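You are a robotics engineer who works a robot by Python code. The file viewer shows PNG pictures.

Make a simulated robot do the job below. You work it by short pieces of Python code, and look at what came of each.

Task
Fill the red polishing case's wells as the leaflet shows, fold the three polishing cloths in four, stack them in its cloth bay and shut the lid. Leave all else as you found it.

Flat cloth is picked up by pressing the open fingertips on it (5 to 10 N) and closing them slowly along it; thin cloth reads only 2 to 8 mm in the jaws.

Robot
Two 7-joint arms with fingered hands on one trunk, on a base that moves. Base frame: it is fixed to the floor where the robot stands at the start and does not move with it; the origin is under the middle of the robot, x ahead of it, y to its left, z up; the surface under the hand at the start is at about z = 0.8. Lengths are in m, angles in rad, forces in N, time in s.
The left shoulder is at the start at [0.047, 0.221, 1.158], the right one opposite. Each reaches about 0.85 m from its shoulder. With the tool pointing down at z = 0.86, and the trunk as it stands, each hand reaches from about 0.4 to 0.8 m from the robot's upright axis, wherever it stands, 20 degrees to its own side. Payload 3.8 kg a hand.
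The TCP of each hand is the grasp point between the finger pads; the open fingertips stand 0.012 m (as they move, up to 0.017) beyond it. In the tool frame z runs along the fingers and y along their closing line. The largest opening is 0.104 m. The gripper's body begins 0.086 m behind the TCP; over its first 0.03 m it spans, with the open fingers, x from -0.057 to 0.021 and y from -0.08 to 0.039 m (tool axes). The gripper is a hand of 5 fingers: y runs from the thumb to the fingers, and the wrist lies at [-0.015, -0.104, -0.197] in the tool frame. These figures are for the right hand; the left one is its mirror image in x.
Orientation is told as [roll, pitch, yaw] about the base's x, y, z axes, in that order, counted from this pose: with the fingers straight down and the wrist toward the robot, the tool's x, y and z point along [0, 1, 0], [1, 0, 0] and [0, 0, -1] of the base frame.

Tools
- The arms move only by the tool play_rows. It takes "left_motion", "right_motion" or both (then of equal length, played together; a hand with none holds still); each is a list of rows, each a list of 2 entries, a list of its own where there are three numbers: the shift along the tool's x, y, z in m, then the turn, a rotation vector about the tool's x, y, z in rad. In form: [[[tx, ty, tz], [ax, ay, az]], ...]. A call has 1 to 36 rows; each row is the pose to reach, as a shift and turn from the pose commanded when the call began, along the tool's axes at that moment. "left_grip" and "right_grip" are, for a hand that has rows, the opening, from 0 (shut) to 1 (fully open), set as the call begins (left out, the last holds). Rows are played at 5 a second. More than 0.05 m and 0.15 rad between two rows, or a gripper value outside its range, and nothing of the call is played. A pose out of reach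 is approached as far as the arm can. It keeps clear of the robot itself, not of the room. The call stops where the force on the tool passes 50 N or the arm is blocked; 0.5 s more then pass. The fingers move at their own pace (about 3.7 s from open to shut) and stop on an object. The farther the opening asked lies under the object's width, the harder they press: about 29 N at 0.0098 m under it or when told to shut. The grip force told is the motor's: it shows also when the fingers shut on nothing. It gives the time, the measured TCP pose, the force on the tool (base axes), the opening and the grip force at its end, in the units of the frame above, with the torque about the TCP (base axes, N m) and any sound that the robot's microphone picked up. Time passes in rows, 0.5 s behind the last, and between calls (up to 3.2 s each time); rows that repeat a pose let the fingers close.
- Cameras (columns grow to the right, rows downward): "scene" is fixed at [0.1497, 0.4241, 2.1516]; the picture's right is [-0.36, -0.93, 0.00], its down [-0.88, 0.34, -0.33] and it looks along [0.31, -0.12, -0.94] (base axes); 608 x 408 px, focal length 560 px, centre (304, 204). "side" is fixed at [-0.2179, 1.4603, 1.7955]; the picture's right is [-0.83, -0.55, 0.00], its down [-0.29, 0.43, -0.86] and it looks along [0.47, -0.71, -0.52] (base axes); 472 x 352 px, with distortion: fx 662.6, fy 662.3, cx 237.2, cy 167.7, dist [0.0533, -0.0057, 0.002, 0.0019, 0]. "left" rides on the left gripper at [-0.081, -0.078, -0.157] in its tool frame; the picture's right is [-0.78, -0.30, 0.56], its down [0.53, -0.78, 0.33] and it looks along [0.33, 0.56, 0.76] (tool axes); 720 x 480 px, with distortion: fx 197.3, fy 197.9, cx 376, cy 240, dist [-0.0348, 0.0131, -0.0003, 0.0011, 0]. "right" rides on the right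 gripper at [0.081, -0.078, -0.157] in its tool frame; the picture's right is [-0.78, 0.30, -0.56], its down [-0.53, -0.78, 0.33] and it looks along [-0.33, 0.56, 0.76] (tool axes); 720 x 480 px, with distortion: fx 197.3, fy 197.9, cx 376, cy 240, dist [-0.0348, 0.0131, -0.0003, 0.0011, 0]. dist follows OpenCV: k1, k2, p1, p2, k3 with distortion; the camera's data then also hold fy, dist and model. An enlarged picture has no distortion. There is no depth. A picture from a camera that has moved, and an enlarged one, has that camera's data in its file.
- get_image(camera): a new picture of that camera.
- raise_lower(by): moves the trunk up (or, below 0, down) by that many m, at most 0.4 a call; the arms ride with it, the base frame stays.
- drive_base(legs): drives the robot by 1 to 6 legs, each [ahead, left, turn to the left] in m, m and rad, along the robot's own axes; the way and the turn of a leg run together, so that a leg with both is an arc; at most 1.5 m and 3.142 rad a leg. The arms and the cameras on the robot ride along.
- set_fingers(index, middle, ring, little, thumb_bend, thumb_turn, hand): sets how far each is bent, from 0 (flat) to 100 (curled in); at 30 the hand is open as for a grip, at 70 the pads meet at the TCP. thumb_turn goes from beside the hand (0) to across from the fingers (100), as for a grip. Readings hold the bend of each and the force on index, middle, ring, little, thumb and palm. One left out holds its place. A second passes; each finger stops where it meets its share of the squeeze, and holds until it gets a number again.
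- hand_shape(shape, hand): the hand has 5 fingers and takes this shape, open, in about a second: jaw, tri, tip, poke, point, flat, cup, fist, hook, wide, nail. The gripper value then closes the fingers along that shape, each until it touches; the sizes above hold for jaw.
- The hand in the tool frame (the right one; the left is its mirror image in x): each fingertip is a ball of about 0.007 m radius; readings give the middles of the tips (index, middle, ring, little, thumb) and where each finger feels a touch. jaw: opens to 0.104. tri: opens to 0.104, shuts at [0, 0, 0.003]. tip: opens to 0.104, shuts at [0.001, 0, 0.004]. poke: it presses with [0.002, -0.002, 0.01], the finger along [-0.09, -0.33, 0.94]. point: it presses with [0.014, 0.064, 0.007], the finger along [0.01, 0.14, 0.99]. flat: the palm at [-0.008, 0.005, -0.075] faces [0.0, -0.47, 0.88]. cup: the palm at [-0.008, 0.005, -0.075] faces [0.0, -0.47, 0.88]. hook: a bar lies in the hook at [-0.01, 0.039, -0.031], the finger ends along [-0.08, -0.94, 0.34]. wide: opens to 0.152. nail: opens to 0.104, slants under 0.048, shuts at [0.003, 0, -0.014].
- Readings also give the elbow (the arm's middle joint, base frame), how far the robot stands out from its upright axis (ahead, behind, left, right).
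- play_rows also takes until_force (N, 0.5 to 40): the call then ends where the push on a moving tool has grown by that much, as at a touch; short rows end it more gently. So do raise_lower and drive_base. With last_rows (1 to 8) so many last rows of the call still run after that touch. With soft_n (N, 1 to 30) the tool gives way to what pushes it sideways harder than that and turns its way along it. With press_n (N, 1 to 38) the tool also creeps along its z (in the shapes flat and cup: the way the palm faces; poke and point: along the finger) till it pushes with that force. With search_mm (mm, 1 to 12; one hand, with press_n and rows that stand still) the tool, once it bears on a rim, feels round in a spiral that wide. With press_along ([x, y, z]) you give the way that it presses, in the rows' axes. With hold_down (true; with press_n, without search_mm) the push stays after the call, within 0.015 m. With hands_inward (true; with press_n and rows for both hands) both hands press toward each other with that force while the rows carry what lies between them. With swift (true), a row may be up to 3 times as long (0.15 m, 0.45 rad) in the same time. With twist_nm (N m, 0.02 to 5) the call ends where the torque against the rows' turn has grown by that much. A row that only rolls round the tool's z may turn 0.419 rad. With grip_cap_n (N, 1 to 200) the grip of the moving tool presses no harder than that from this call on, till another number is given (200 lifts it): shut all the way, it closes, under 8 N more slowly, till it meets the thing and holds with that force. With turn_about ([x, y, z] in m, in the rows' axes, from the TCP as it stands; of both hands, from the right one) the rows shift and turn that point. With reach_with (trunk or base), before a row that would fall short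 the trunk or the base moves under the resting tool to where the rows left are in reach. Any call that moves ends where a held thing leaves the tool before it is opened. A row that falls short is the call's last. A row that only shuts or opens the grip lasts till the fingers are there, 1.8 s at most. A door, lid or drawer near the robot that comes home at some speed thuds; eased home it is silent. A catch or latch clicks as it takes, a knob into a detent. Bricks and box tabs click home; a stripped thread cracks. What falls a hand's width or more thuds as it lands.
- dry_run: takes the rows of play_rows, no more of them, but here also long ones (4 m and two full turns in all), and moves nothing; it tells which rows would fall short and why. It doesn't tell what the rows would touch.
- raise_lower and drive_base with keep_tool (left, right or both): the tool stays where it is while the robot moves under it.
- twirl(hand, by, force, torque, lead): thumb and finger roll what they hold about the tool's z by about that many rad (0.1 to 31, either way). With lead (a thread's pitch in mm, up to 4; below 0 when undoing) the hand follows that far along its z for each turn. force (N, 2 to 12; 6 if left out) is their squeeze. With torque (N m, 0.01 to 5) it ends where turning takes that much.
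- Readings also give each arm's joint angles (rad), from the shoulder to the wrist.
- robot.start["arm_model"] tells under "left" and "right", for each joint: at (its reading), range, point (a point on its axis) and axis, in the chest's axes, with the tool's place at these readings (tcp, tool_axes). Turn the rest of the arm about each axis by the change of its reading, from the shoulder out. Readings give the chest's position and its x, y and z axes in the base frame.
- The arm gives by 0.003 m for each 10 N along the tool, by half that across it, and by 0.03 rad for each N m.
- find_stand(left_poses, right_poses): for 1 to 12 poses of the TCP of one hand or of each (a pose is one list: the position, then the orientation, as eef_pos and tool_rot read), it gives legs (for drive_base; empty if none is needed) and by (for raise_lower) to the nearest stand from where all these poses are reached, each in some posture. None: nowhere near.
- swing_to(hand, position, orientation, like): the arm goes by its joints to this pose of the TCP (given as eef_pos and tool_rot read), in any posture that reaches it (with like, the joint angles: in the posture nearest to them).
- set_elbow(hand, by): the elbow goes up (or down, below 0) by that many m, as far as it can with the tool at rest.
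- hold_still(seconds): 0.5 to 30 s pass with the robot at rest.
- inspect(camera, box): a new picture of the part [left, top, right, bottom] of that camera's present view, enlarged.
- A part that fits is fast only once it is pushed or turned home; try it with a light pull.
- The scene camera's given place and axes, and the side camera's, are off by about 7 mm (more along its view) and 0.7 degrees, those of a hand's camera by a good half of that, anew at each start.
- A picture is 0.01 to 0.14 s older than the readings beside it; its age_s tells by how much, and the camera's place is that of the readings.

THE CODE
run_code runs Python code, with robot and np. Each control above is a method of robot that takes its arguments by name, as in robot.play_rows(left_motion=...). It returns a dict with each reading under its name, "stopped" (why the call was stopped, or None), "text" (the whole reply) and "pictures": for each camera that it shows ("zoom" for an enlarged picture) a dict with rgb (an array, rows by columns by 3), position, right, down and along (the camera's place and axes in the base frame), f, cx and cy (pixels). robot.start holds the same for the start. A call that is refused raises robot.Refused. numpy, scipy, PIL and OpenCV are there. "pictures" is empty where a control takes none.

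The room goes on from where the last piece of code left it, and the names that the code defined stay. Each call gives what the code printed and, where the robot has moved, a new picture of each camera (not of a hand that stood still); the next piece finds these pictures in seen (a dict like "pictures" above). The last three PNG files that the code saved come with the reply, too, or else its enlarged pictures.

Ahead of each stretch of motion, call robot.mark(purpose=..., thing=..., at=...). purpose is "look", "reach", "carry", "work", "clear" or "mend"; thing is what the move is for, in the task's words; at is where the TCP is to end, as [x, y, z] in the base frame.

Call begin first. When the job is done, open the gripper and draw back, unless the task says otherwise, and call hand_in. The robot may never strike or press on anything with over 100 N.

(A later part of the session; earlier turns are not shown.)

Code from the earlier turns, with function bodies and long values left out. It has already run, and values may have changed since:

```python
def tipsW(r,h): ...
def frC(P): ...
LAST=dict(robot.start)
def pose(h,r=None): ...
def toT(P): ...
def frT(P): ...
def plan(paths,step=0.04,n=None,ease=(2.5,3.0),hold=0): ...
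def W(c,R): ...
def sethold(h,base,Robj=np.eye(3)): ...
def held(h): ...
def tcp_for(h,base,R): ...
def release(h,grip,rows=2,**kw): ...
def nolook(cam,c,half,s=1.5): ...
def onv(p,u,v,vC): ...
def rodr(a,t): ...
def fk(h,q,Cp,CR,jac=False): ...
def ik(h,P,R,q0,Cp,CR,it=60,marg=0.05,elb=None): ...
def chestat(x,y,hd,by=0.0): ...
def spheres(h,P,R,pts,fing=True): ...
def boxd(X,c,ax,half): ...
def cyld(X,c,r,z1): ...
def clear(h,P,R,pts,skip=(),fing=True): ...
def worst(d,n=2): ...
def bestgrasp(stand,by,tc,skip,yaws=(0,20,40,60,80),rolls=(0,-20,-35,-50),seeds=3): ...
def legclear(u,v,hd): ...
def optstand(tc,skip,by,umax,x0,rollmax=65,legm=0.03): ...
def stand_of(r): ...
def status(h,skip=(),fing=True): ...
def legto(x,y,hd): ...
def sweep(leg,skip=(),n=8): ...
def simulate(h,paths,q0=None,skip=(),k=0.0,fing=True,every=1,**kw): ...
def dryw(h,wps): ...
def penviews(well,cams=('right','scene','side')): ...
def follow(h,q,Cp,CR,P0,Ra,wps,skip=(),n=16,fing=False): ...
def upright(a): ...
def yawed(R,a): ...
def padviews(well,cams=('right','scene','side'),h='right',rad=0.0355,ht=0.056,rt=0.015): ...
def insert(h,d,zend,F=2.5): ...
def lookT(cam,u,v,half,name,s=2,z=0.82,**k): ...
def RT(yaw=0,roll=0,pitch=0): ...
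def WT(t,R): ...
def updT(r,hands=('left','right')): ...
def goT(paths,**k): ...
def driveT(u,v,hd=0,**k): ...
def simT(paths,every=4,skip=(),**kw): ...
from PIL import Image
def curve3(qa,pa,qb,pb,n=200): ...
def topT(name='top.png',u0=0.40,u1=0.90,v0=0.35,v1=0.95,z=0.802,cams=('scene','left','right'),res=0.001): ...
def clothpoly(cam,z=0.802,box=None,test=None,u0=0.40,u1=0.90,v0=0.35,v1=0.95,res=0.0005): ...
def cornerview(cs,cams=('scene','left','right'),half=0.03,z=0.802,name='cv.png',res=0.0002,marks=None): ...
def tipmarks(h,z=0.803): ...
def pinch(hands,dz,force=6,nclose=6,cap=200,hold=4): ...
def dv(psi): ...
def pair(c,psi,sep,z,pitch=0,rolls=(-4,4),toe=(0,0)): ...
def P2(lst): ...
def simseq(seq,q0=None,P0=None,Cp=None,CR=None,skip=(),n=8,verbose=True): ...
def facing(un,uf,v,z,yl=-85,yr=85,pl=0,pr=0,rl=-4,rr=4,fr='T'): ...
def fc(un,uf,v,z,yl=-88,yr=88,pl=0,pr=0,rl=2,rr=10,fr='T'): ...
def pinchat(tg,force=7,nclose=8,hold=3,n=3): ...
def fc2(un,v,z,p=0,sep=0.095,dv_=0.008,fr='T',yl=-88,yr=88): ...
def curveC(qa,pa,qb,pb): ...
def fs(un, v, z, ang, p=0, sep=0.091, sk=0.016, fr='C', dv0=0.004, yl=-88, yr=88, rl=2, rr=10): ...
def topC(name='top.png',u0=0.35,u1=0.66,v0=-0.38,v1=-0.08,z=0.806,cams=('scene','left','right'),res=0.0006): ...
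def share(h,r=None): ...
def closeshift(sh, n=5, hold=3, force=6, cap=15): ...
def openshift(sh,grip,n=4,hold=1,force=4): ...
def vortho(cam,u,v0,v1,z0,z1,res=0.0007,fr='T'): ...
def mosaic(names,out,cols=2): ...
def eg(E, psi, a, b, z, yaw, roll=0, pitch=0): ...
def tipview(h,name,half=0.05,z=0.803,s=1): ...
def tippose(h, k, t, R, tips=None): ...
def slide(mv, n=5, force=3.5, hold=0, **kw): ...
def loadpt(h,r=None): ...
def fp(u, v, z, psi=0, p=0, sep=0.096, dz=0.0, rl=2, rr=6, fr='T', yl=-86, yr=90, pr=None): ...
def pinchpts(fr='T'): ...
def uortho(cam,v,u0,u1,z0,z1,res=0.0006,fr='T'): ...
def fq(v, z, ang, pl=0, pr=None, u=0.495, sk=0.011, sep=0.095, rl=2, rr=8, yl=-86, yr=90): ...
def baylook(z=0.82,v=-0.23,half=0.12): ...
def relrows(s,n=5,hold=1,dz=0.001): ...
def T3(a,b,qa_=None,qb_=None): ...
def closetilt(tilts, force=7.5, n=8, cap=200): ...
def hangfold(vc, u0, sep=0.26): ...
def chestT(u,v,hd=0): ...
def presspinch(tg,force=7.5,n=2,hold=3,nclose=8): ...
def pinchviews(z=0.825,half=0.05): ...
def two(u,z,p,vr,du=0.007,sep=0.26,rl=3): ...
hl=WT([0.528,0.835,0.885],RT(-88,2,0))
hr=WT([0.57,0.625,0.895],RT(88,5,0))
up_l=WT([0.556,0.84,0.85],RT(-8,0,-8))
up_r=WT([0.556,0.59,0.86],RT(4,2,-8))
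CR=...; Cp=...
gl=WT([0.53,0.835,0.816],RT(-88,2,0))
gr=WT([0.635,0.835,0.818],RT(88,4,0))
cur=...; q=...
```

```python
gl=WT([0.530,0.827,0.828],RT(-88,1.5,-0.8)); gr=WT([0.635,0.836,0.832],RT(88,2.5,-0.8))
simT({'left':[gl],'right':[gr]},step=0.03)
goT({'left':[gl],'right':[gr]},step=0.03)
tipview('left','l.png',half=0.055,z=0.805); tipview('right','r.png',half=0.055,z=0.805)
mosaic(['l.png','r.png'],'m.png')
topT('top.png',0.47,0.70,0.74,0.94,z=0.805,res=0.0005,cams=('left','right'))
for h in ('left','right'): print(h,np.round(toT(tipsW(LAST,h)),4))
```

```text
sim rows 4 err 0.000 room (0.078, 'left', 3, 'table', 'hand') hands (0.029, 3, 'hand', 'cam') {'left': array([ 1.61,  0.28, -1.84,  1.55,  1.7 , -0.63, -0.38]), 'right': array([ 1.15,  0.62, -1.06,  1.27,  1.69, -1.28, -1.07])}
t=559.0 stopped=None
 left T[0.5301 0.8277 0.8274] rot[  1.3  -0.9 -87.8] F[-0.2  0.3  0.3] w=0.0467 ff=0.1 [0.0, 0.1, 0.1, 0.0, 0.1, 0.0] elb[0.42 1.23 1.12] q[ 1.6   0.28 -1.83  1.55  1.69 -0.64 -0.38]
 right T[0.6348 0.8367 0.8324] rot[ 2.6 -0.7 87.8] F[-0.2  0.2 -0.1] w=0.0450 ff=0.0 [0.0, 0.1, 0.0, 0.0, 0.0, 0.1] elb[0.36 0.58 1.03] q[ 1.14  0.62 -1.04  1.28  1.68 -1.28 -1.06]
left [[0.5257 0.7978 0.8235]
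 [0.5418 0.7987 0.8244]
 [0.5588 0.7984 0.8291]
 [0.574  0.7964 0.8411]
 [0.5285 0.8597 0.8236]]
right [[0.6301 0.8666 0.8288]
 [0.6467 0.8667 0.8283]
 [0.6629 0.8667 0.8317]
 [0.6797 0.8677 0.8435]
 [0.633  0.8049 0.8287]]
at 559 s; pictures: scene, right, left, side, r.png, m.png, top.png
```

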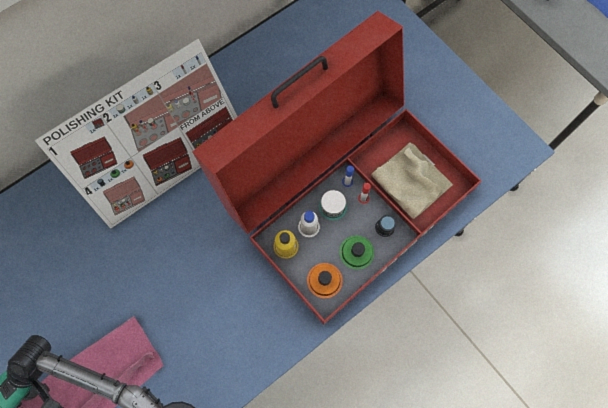

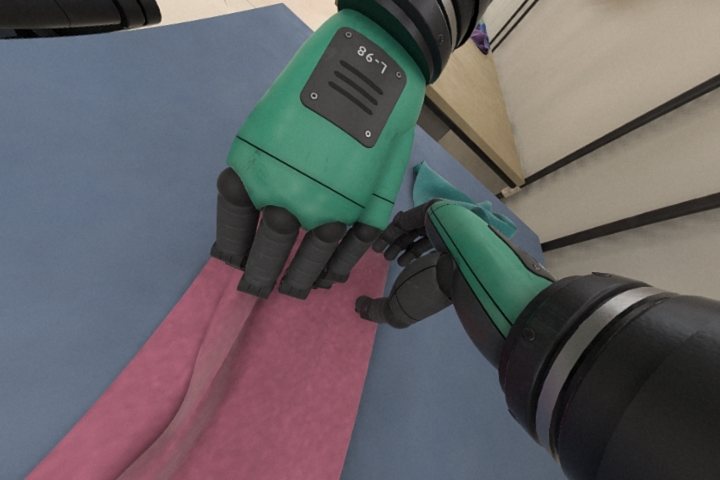

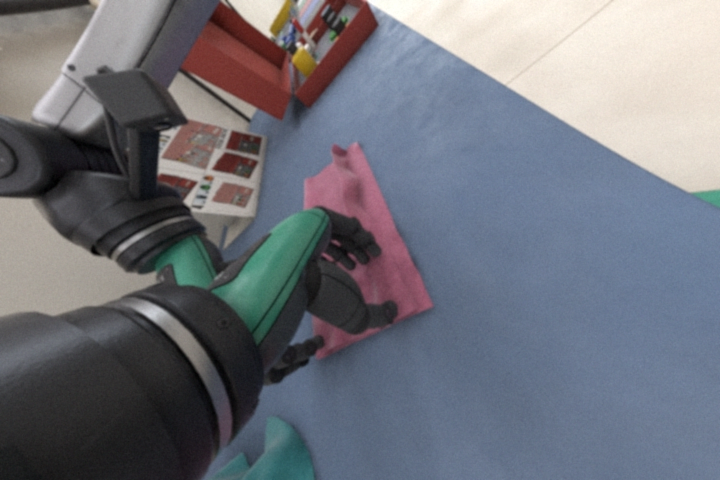

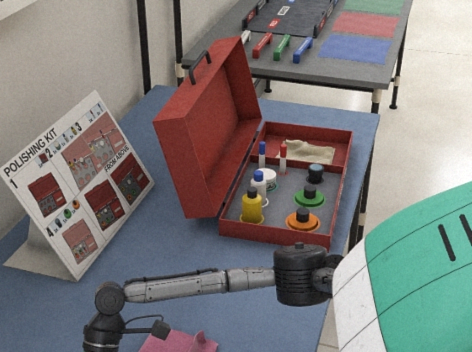

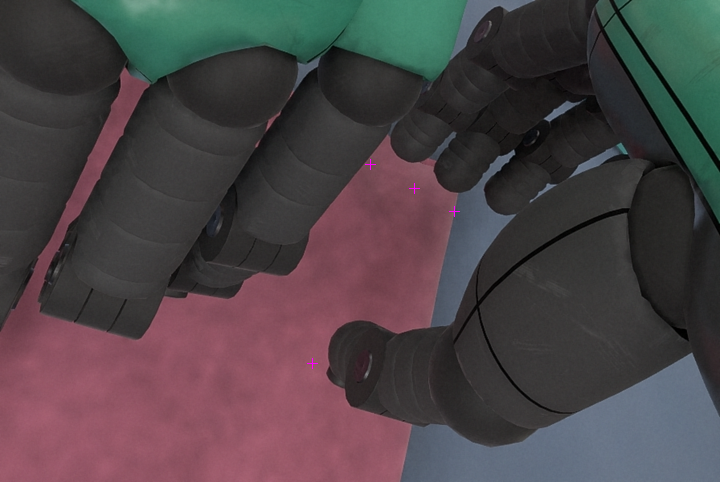

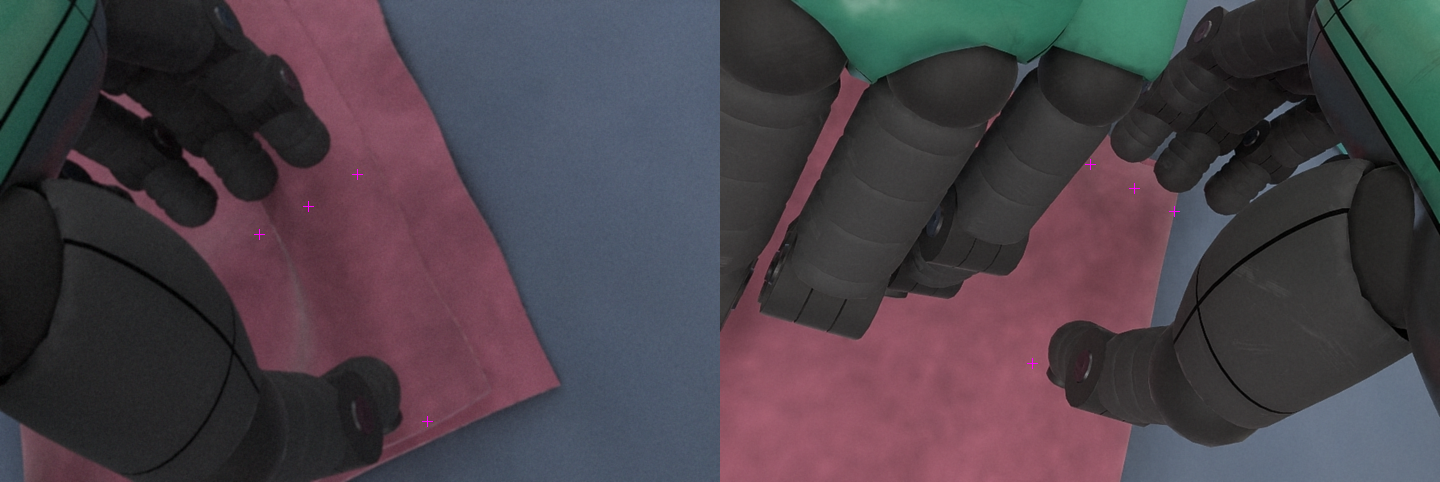

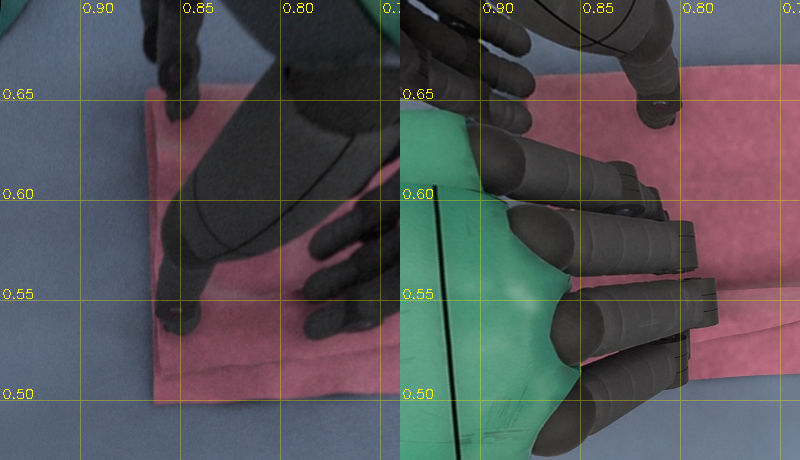

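```python
gl=WT([0.533,0.8195,0.8185],RT(-88,1.5,-0.8)); gr=WT([0.6355,0.8335,0.819],RT(88,2.0,-0.8))
presspinch({'left':gl,'right':gr},force=8,n=2,hold=4,nclose=9)
pinchviews(z=0.82,half=0.055)
```

```text
t=560.7 stopped=None
 left T[0.5327 0.8192 0.8155] rot[  1.8  -0.5 -88.2] F[-0.5  1.7  6.7] w=0.0477 ff=0.0 [0.1, 0.0, 0.0, 0.0, 0.0, 0.0] elb[0.42 1.22 1.11] q[ 1.57  0.24 -1.83  1.49  1.68 -0.64 -0.4 ]
 right T[0.6351 0.8346 0.8146] rot[ 1.6 -1.1 88.3] F[-0.7  0.4  7.2] w=0.0477 ff=0.0 [0.0, 0.0, 0.0, 0.0, 0.0, 0.0] elb[0.36 0.59 1.03] q[ 1.1   0.61 -1.04  1.25  1.67 -1.26 -1.12]
  * left_mean force: [-0.96, 1.4, 8.6]
  * right_mean force: [-0.5, 0.01, 7.88]
left Fz 6.7  load at x 0.0065 y -0.0110  finger share 0.34
right Fz 7.2  load at x -0.0082 y -0.0025  finger share 0.48
{'left': (0.17322774453308107, -0.7267722554669189), 'right': (-0.13572411094554077, -1.0357241109455408)}
t=563.0 stopped=None
 left T[0.5334 0.8185 0.816 ] rot[  1.9  -1.5 -88.1] F[ 1.1 -1.1  6.4] w=0.0017 ff=28.6 [0.0, 0.1, 0.0, 0.0, 0.0, 0.0] elb[0.42 1.22 1.11] q[ 1.56  0.25 -1.82  1.5   1.68 -0.63 -0.41]
 right T[0.635  0.8346 0.8158] rot[ 1.7 -2.1 88.5] F[-0.9  1.   8.8] w=0.0017 ff=10.1 [0.1, 0.1, 0.0, 0.1, 0.0, 0.0] elb[0.35 0.59 1.03] q[ 1.1   0.61 -1.03  1.25  1.69 -1.26 -1.13]
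  * left_mean force: [0.36, -0.59, 7.28]
  * right_mean force: [-0.45, -0.39, 9.02]
left [[-0.0059, 0.0046, 0.0041], [0.0112, 0.0059, 0.0039], [0.028, 0.0012, 0.0012], [0.0432, 0.0019, -0.0122], [-0.0008, -0.0144, 0.0031]] gap 0.0190
right [[0.0069, 0.0011, 0.0038], [-0.0108, 0.0027, 0.0037], [-0.0281, 0.0004, 0.0007], [-0.0427, 0.0025, -0.012], [0.0014, -0.0178, 0.0036]] gap 0.0189
at 564 s; pictures: scene, right, left, side, r2.png, l2.png, m.png
```

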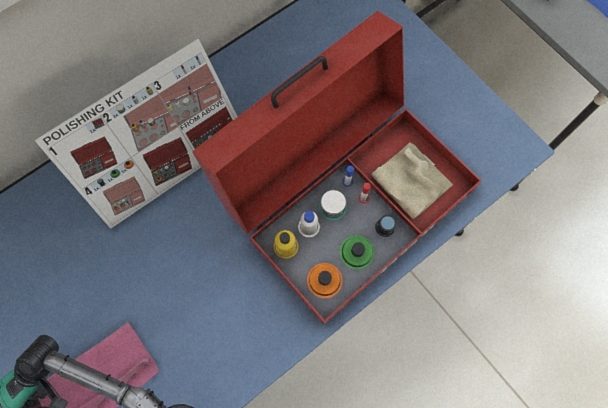

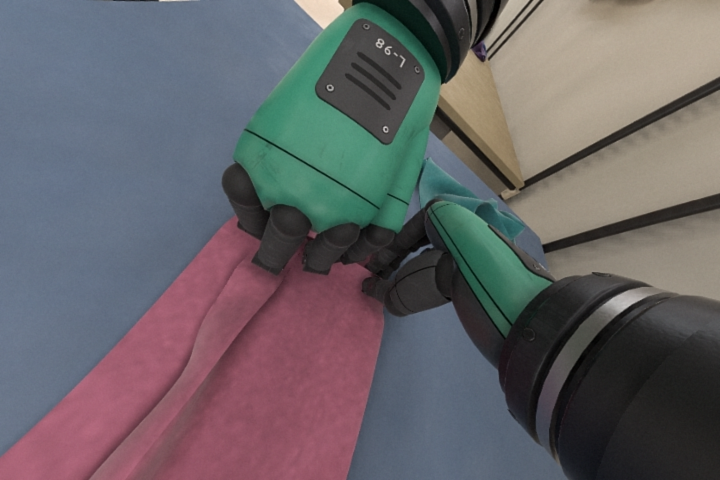

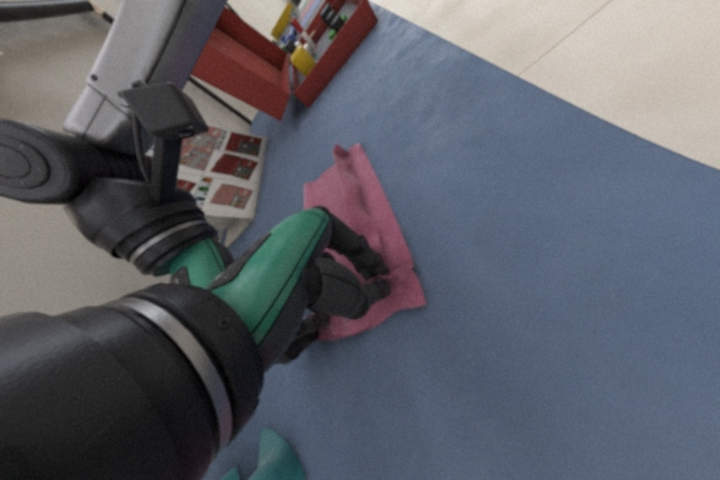

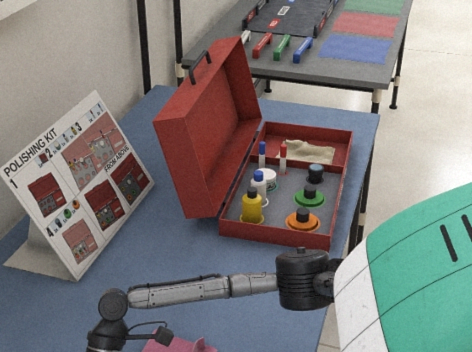

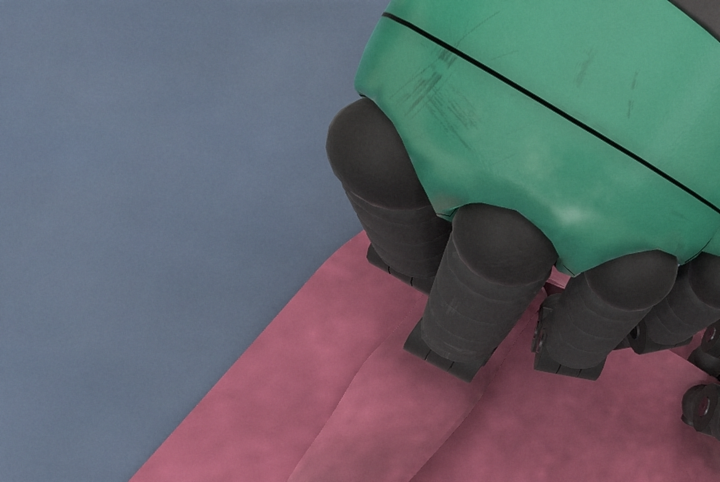

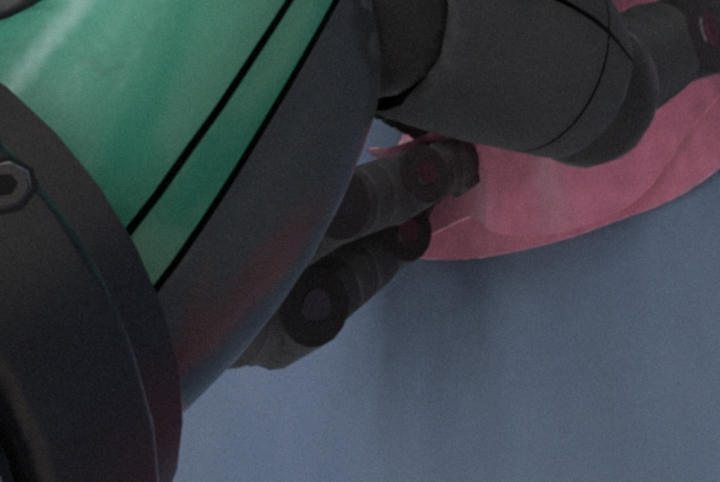

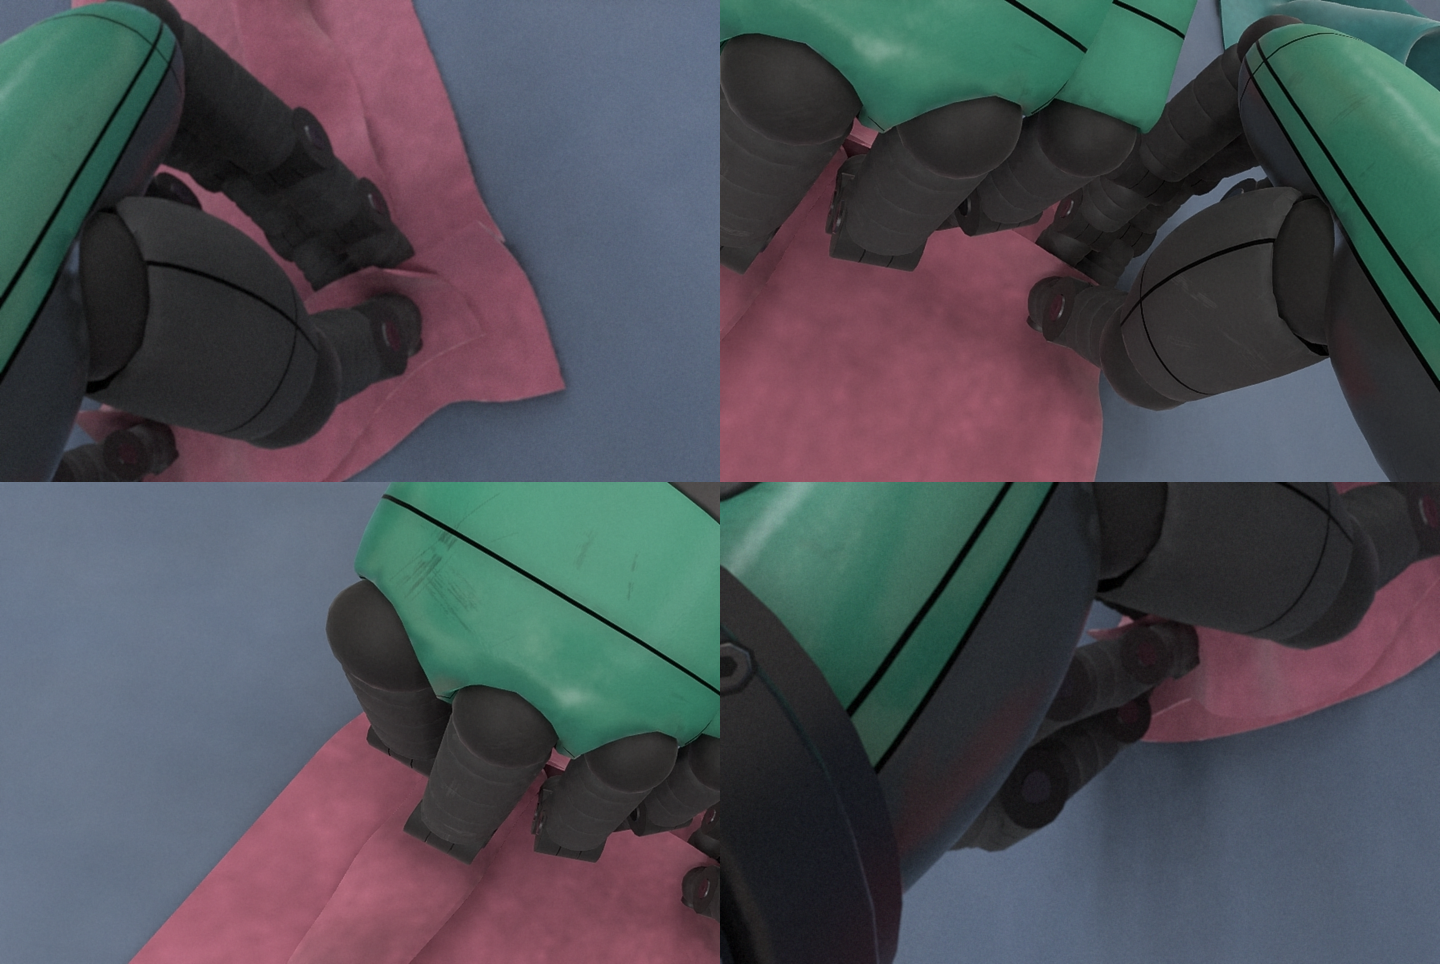

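```python
OFF={'left':np.array([-0.002,-0.005,0.003]),'right':np.array([0.002,-0.008,0.003])}
print(pinchpts())
robot.mark(purpose='carry',thing='pink polishing cloth',at=[float(x) for x in frC([0.45,-0.285,1.2])])
pl_,pr_=pose('left'),pose('right')
goT({'left':[(pl_[0]+frT([0.001,-0.004,0.045]),pl_[1])],'right':[(pr_[0]+frT([-0.001,-0.004,0.047]),pr_[1])]},step=0.02,hold=1)
for h in ('left','right'): print(h,LAST[h+'_fingertips'])
pinchviews(z=0.845,half=0.06)
```

```text
[array([0.5313, 0.8233, 0.8128]), array([0.6327, 0.8268, 0.8126])]
t=565.1 stopped=None
 left T[0.5344 0.8152 0.8569] rot[  1.7  -1.2 -88.2] F[ 1.7 -0.2  0.3] w=0.0000 ff=29.0 [0.0, 0.0, 0.0, 0.1, 0.0, 0.0] elb[0.42 1.22 1.13] q[ 1.62  0.26 -1.77  1.54  1.7  -0.7  -0.37]
 right T[0.6348 0.8295 0.8577] rot[ 1.9 -2.1 88.3] F[-2.3  0.4 -0.6] w=0.0000 ff=28.7 [0.0, 0.0, 0.1, 0.0, 0.0, 0.1] elb[0.36 0.58 1.04] q[ 1.14  0.65 -1.    1.32  1.7  -1.32 -1.06]
left [[-0.0068, 0.0034, 0.0041], [0.008, 0.0022, 0.0041], [0.0281, 0.0004, 0.0011], [0.0432, 0.0019, -0.0122], [-0.001, -0.0118, 0.003]]
right [[0.007, 0.0014, 0.0037], [-0.0109, 0.002, 0.004], [-0.0281, 0.0004, 0.0007], [-0.0427, 0.0025, -0.012], [0.0015, -0.0114, 0.0032]]
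at 566 s; pictures: scene, right, left, side, r2.png, l2.png, m.png
```

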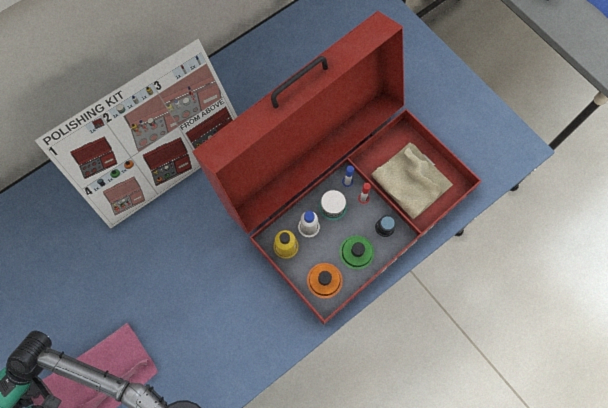

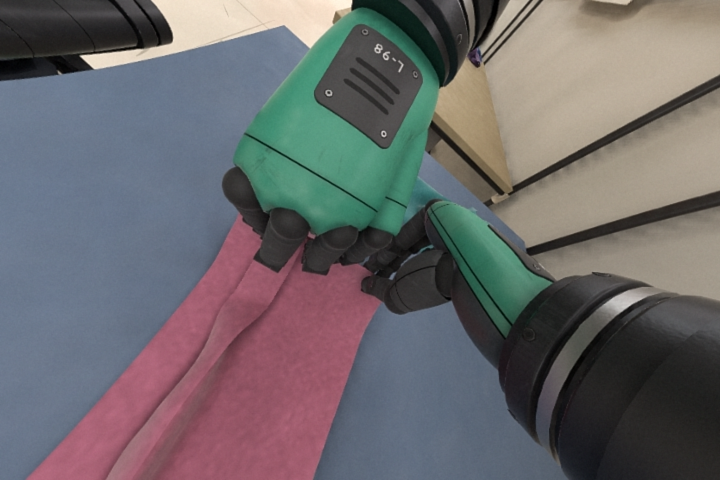

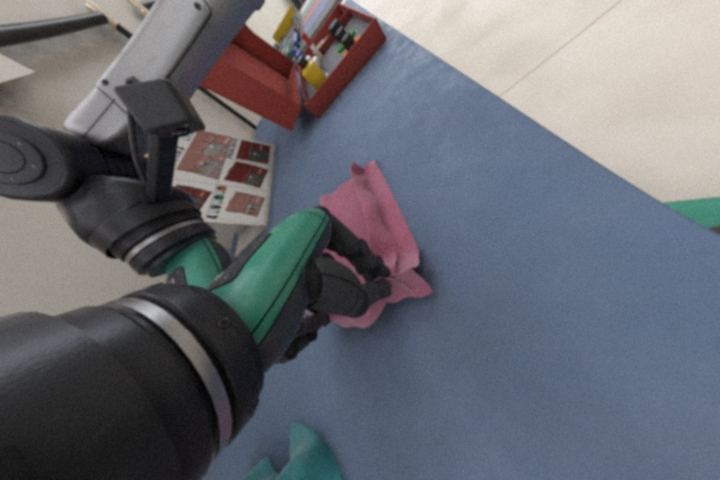

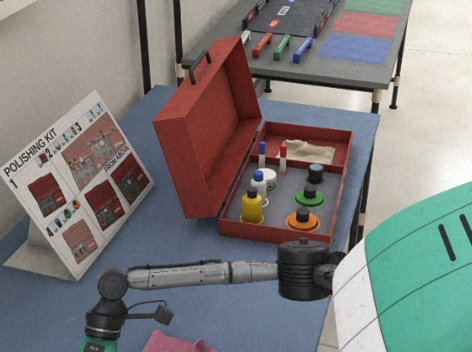

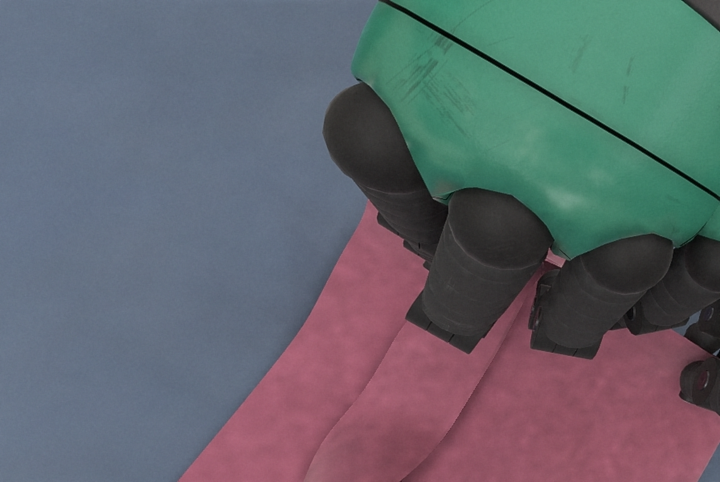

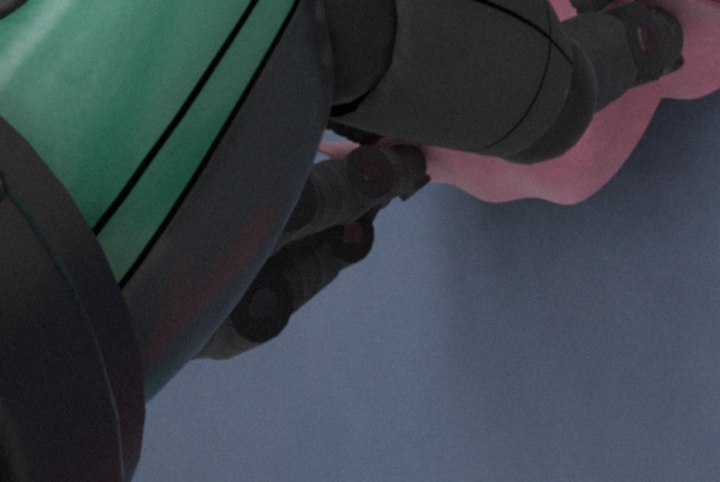

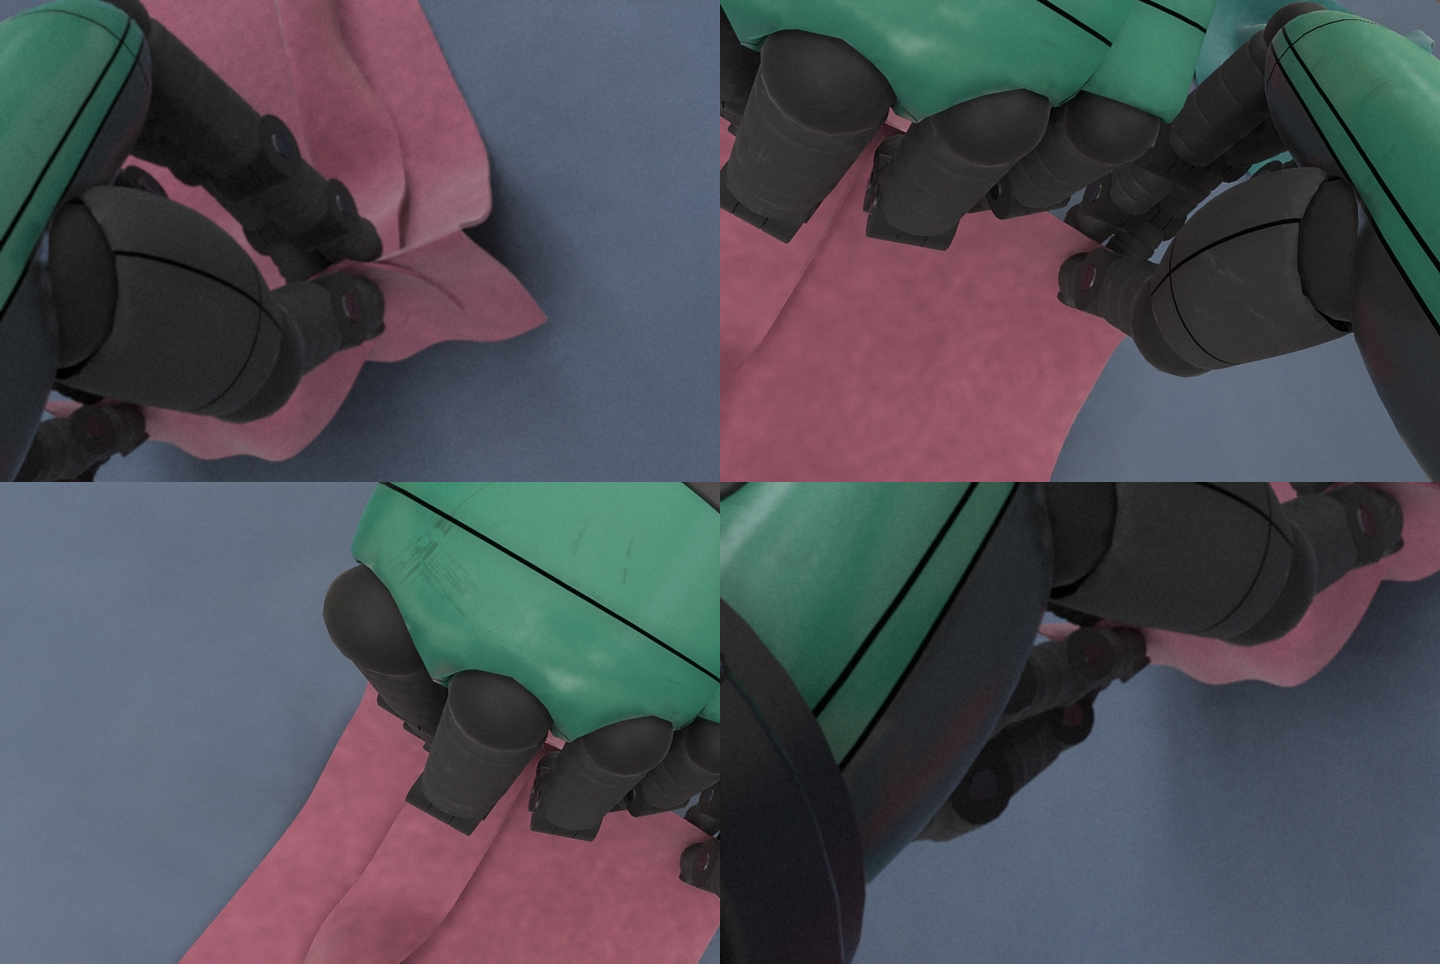

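```python
OFF={'left':np.array([-0.002,-0.0045,0.003]),'right':np.array([0.002,-0.005,0.003])}
a,b=pinchpts(); print(a,b,np.linalg.norm(a-b))
SEP=0.097
path=[fp(0.578,0.822,0.95,1,-4,SEP,rr=4,yl=-88,yr=88),fp(0.565,0.85,1.08,0,-13,SEP,rr=8),fp(0.089+0.463,0.954-0.04,1.21,0,-22,SEP,rr=10)]
simT(P2(path),step=0.04)
goT(P2(path),step=0.04,hold=1)
for h in ('left','right'): print(h,LAST[h+'_fingertips'])
a,b=pinchpts(); print(a,b,np.linalg.norm(a-b))
ims=[uortho(c,0.914,0.42,0.70,0.88,1.25,res=0.0007) for c in ('left','right')]
Image.fromarray(np.concatenate(ims,1)).save('v.png')
```

```text
[0.5324 0.8196 0.8537] [0.6325 0.8247 0.8546] 0.10028547411870128
sim rows 13 err 0.000 room (0.114, 'right', 0, 'table', 'hand') hands (0.024, 0, 'hand', 'cam') {'left': array([ 1.93,  0.72, -1.24,  1.81,  2.18, -0.99, -0.37]), 'right': array([ 1.63,  0.46, -0.77,  1.21,  2.04, -1.57, -0.56])}
t=570.6 stopped=None
 left T[0.5064 0.9128 1.2141] rot[  1.8 -22.2 -86.8] F[ 1.1 -0.2  0.1] w=0.0000 ff=29.1 [0.1, 0.0, 0.0, 0.1, 0.0, 0.0] elb[0.36 1.35 1.22] q[ 1.93  0.73 -1.25  1.81  2.19 -0.99 -0.38]
 right T[0.6032 0.9192 1.2142] rot[ 10.8 -21.4  85.8] F[-1.6  0.5 -0.4] w=0.0000 ff=28.8 [0.0, 0.0, 0.0, 0.1, 0.1, 0.1] elb[0.41 0.62 1.16] q[ 1.63  0.46 -0.79  1.22  2.04 -1.57 -0.56]
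left [[-0.0068, 0.0034, 0.0041], [0.008, 0.0022, 0.0041], [0.0282, 0.0008, 0.0013], [0.0432, 0.0019, -0.0122], [-0.001, -0.0118, 0.003]]
right [[0.007, 0.0014, 0.0037], [-0.0102, 0.0021, 0.0052], [-0.0281, 0.0004, 0.0007], [-0.0427, 0.0025, -0.012], [0.0015, -0.0114, 0.0032]]
[0.5043 0.9157 1.2096] [0.6004 0.9157 1.21  ] 0.09607464646786662
at 571 s; pictures: scene, right, left, side, v.png
```

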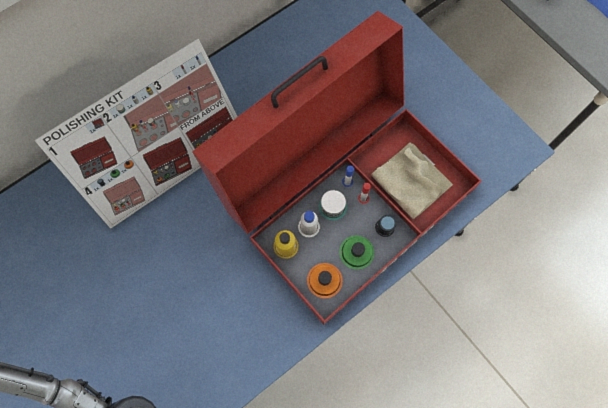

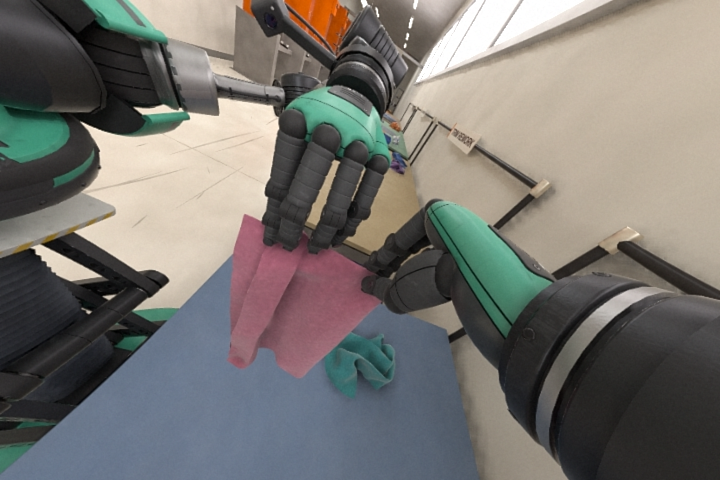

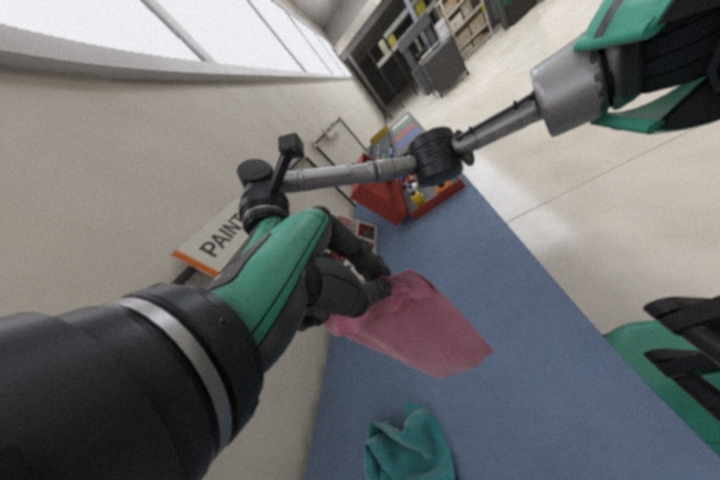

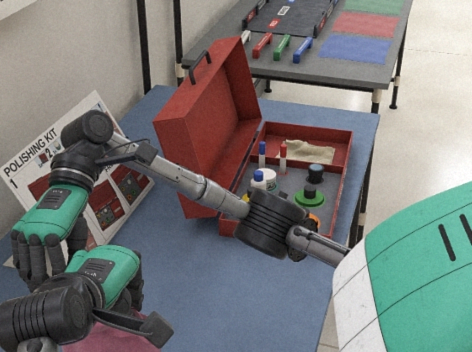

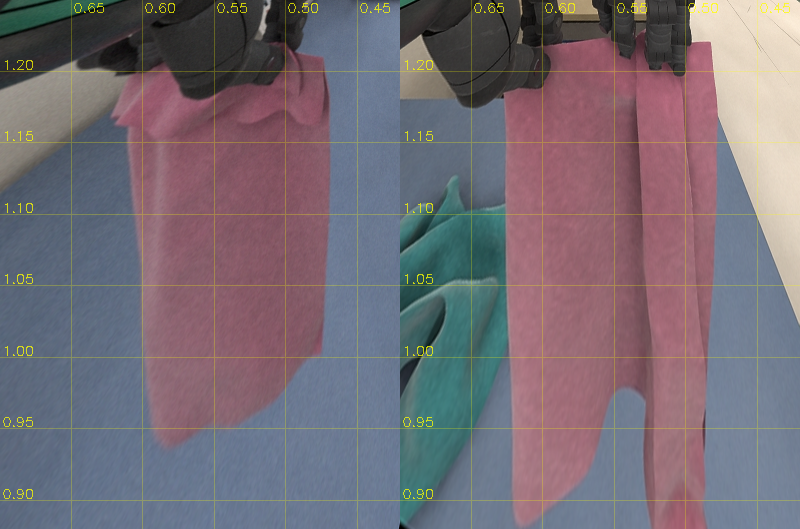

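```python
qa=lookT('left',0.545,0.914,0.11,'l.png',s=1.0,z=1.0)
qb=lookT('right',0.545,0.914,0.11,'r.png',s=1.0,z=1.0)
lookT('left',0.545,0.914,0.09,'l2.png',s=1.0,z=1.18)
lookT('right',0.545,0.914,0.09,'r2.png',s=1.0,z=1.16)
mosaic(['l.png','r.png','l2.png','r2.png'],'m.png')
```

```text
at 575 s; pictures: l2.png, r2.png, m.png
```

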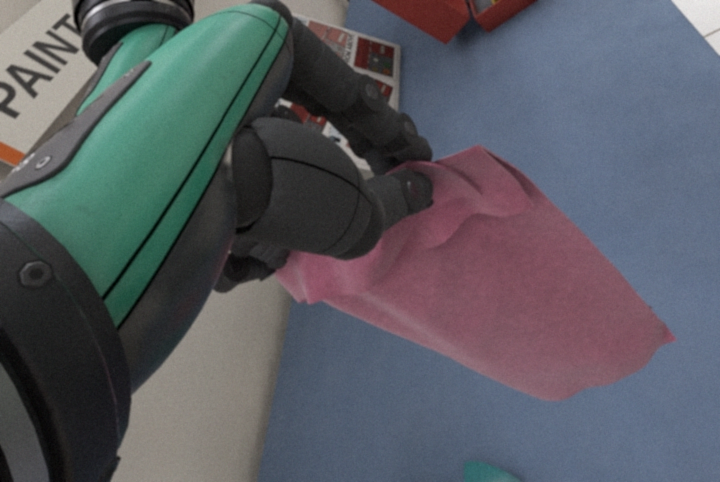

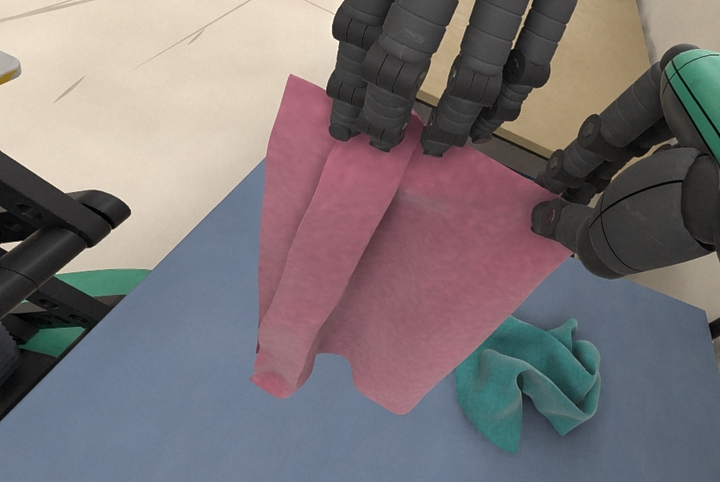

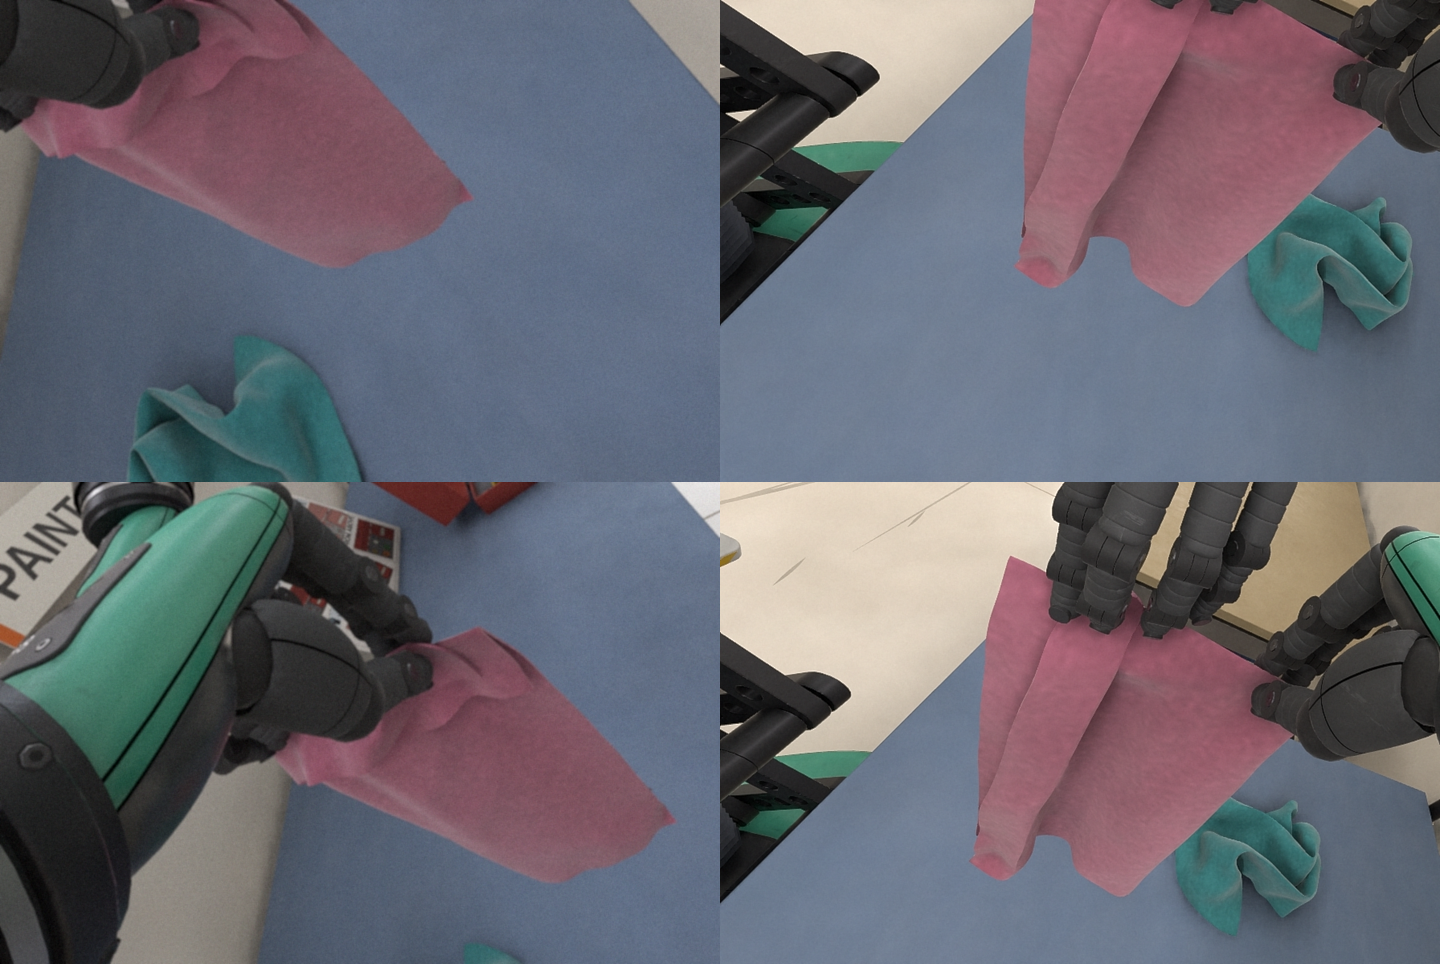

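```python
topT('top.png',0.44,0.66,0.80,1.02,z=0.937,res=0.0004,cams=('left','right'))
lookT('right',0.52,0.90,0.05,'r.png',s=1.0,z=0.94)
lookT('left',0.52,0.90,0.06,'l.png',s=1.0,z=0.94)
mosaic(['l.png','r.png'],'m.png')
```

```text
at 580 s; pictures: r.png, l.png, m.png
```

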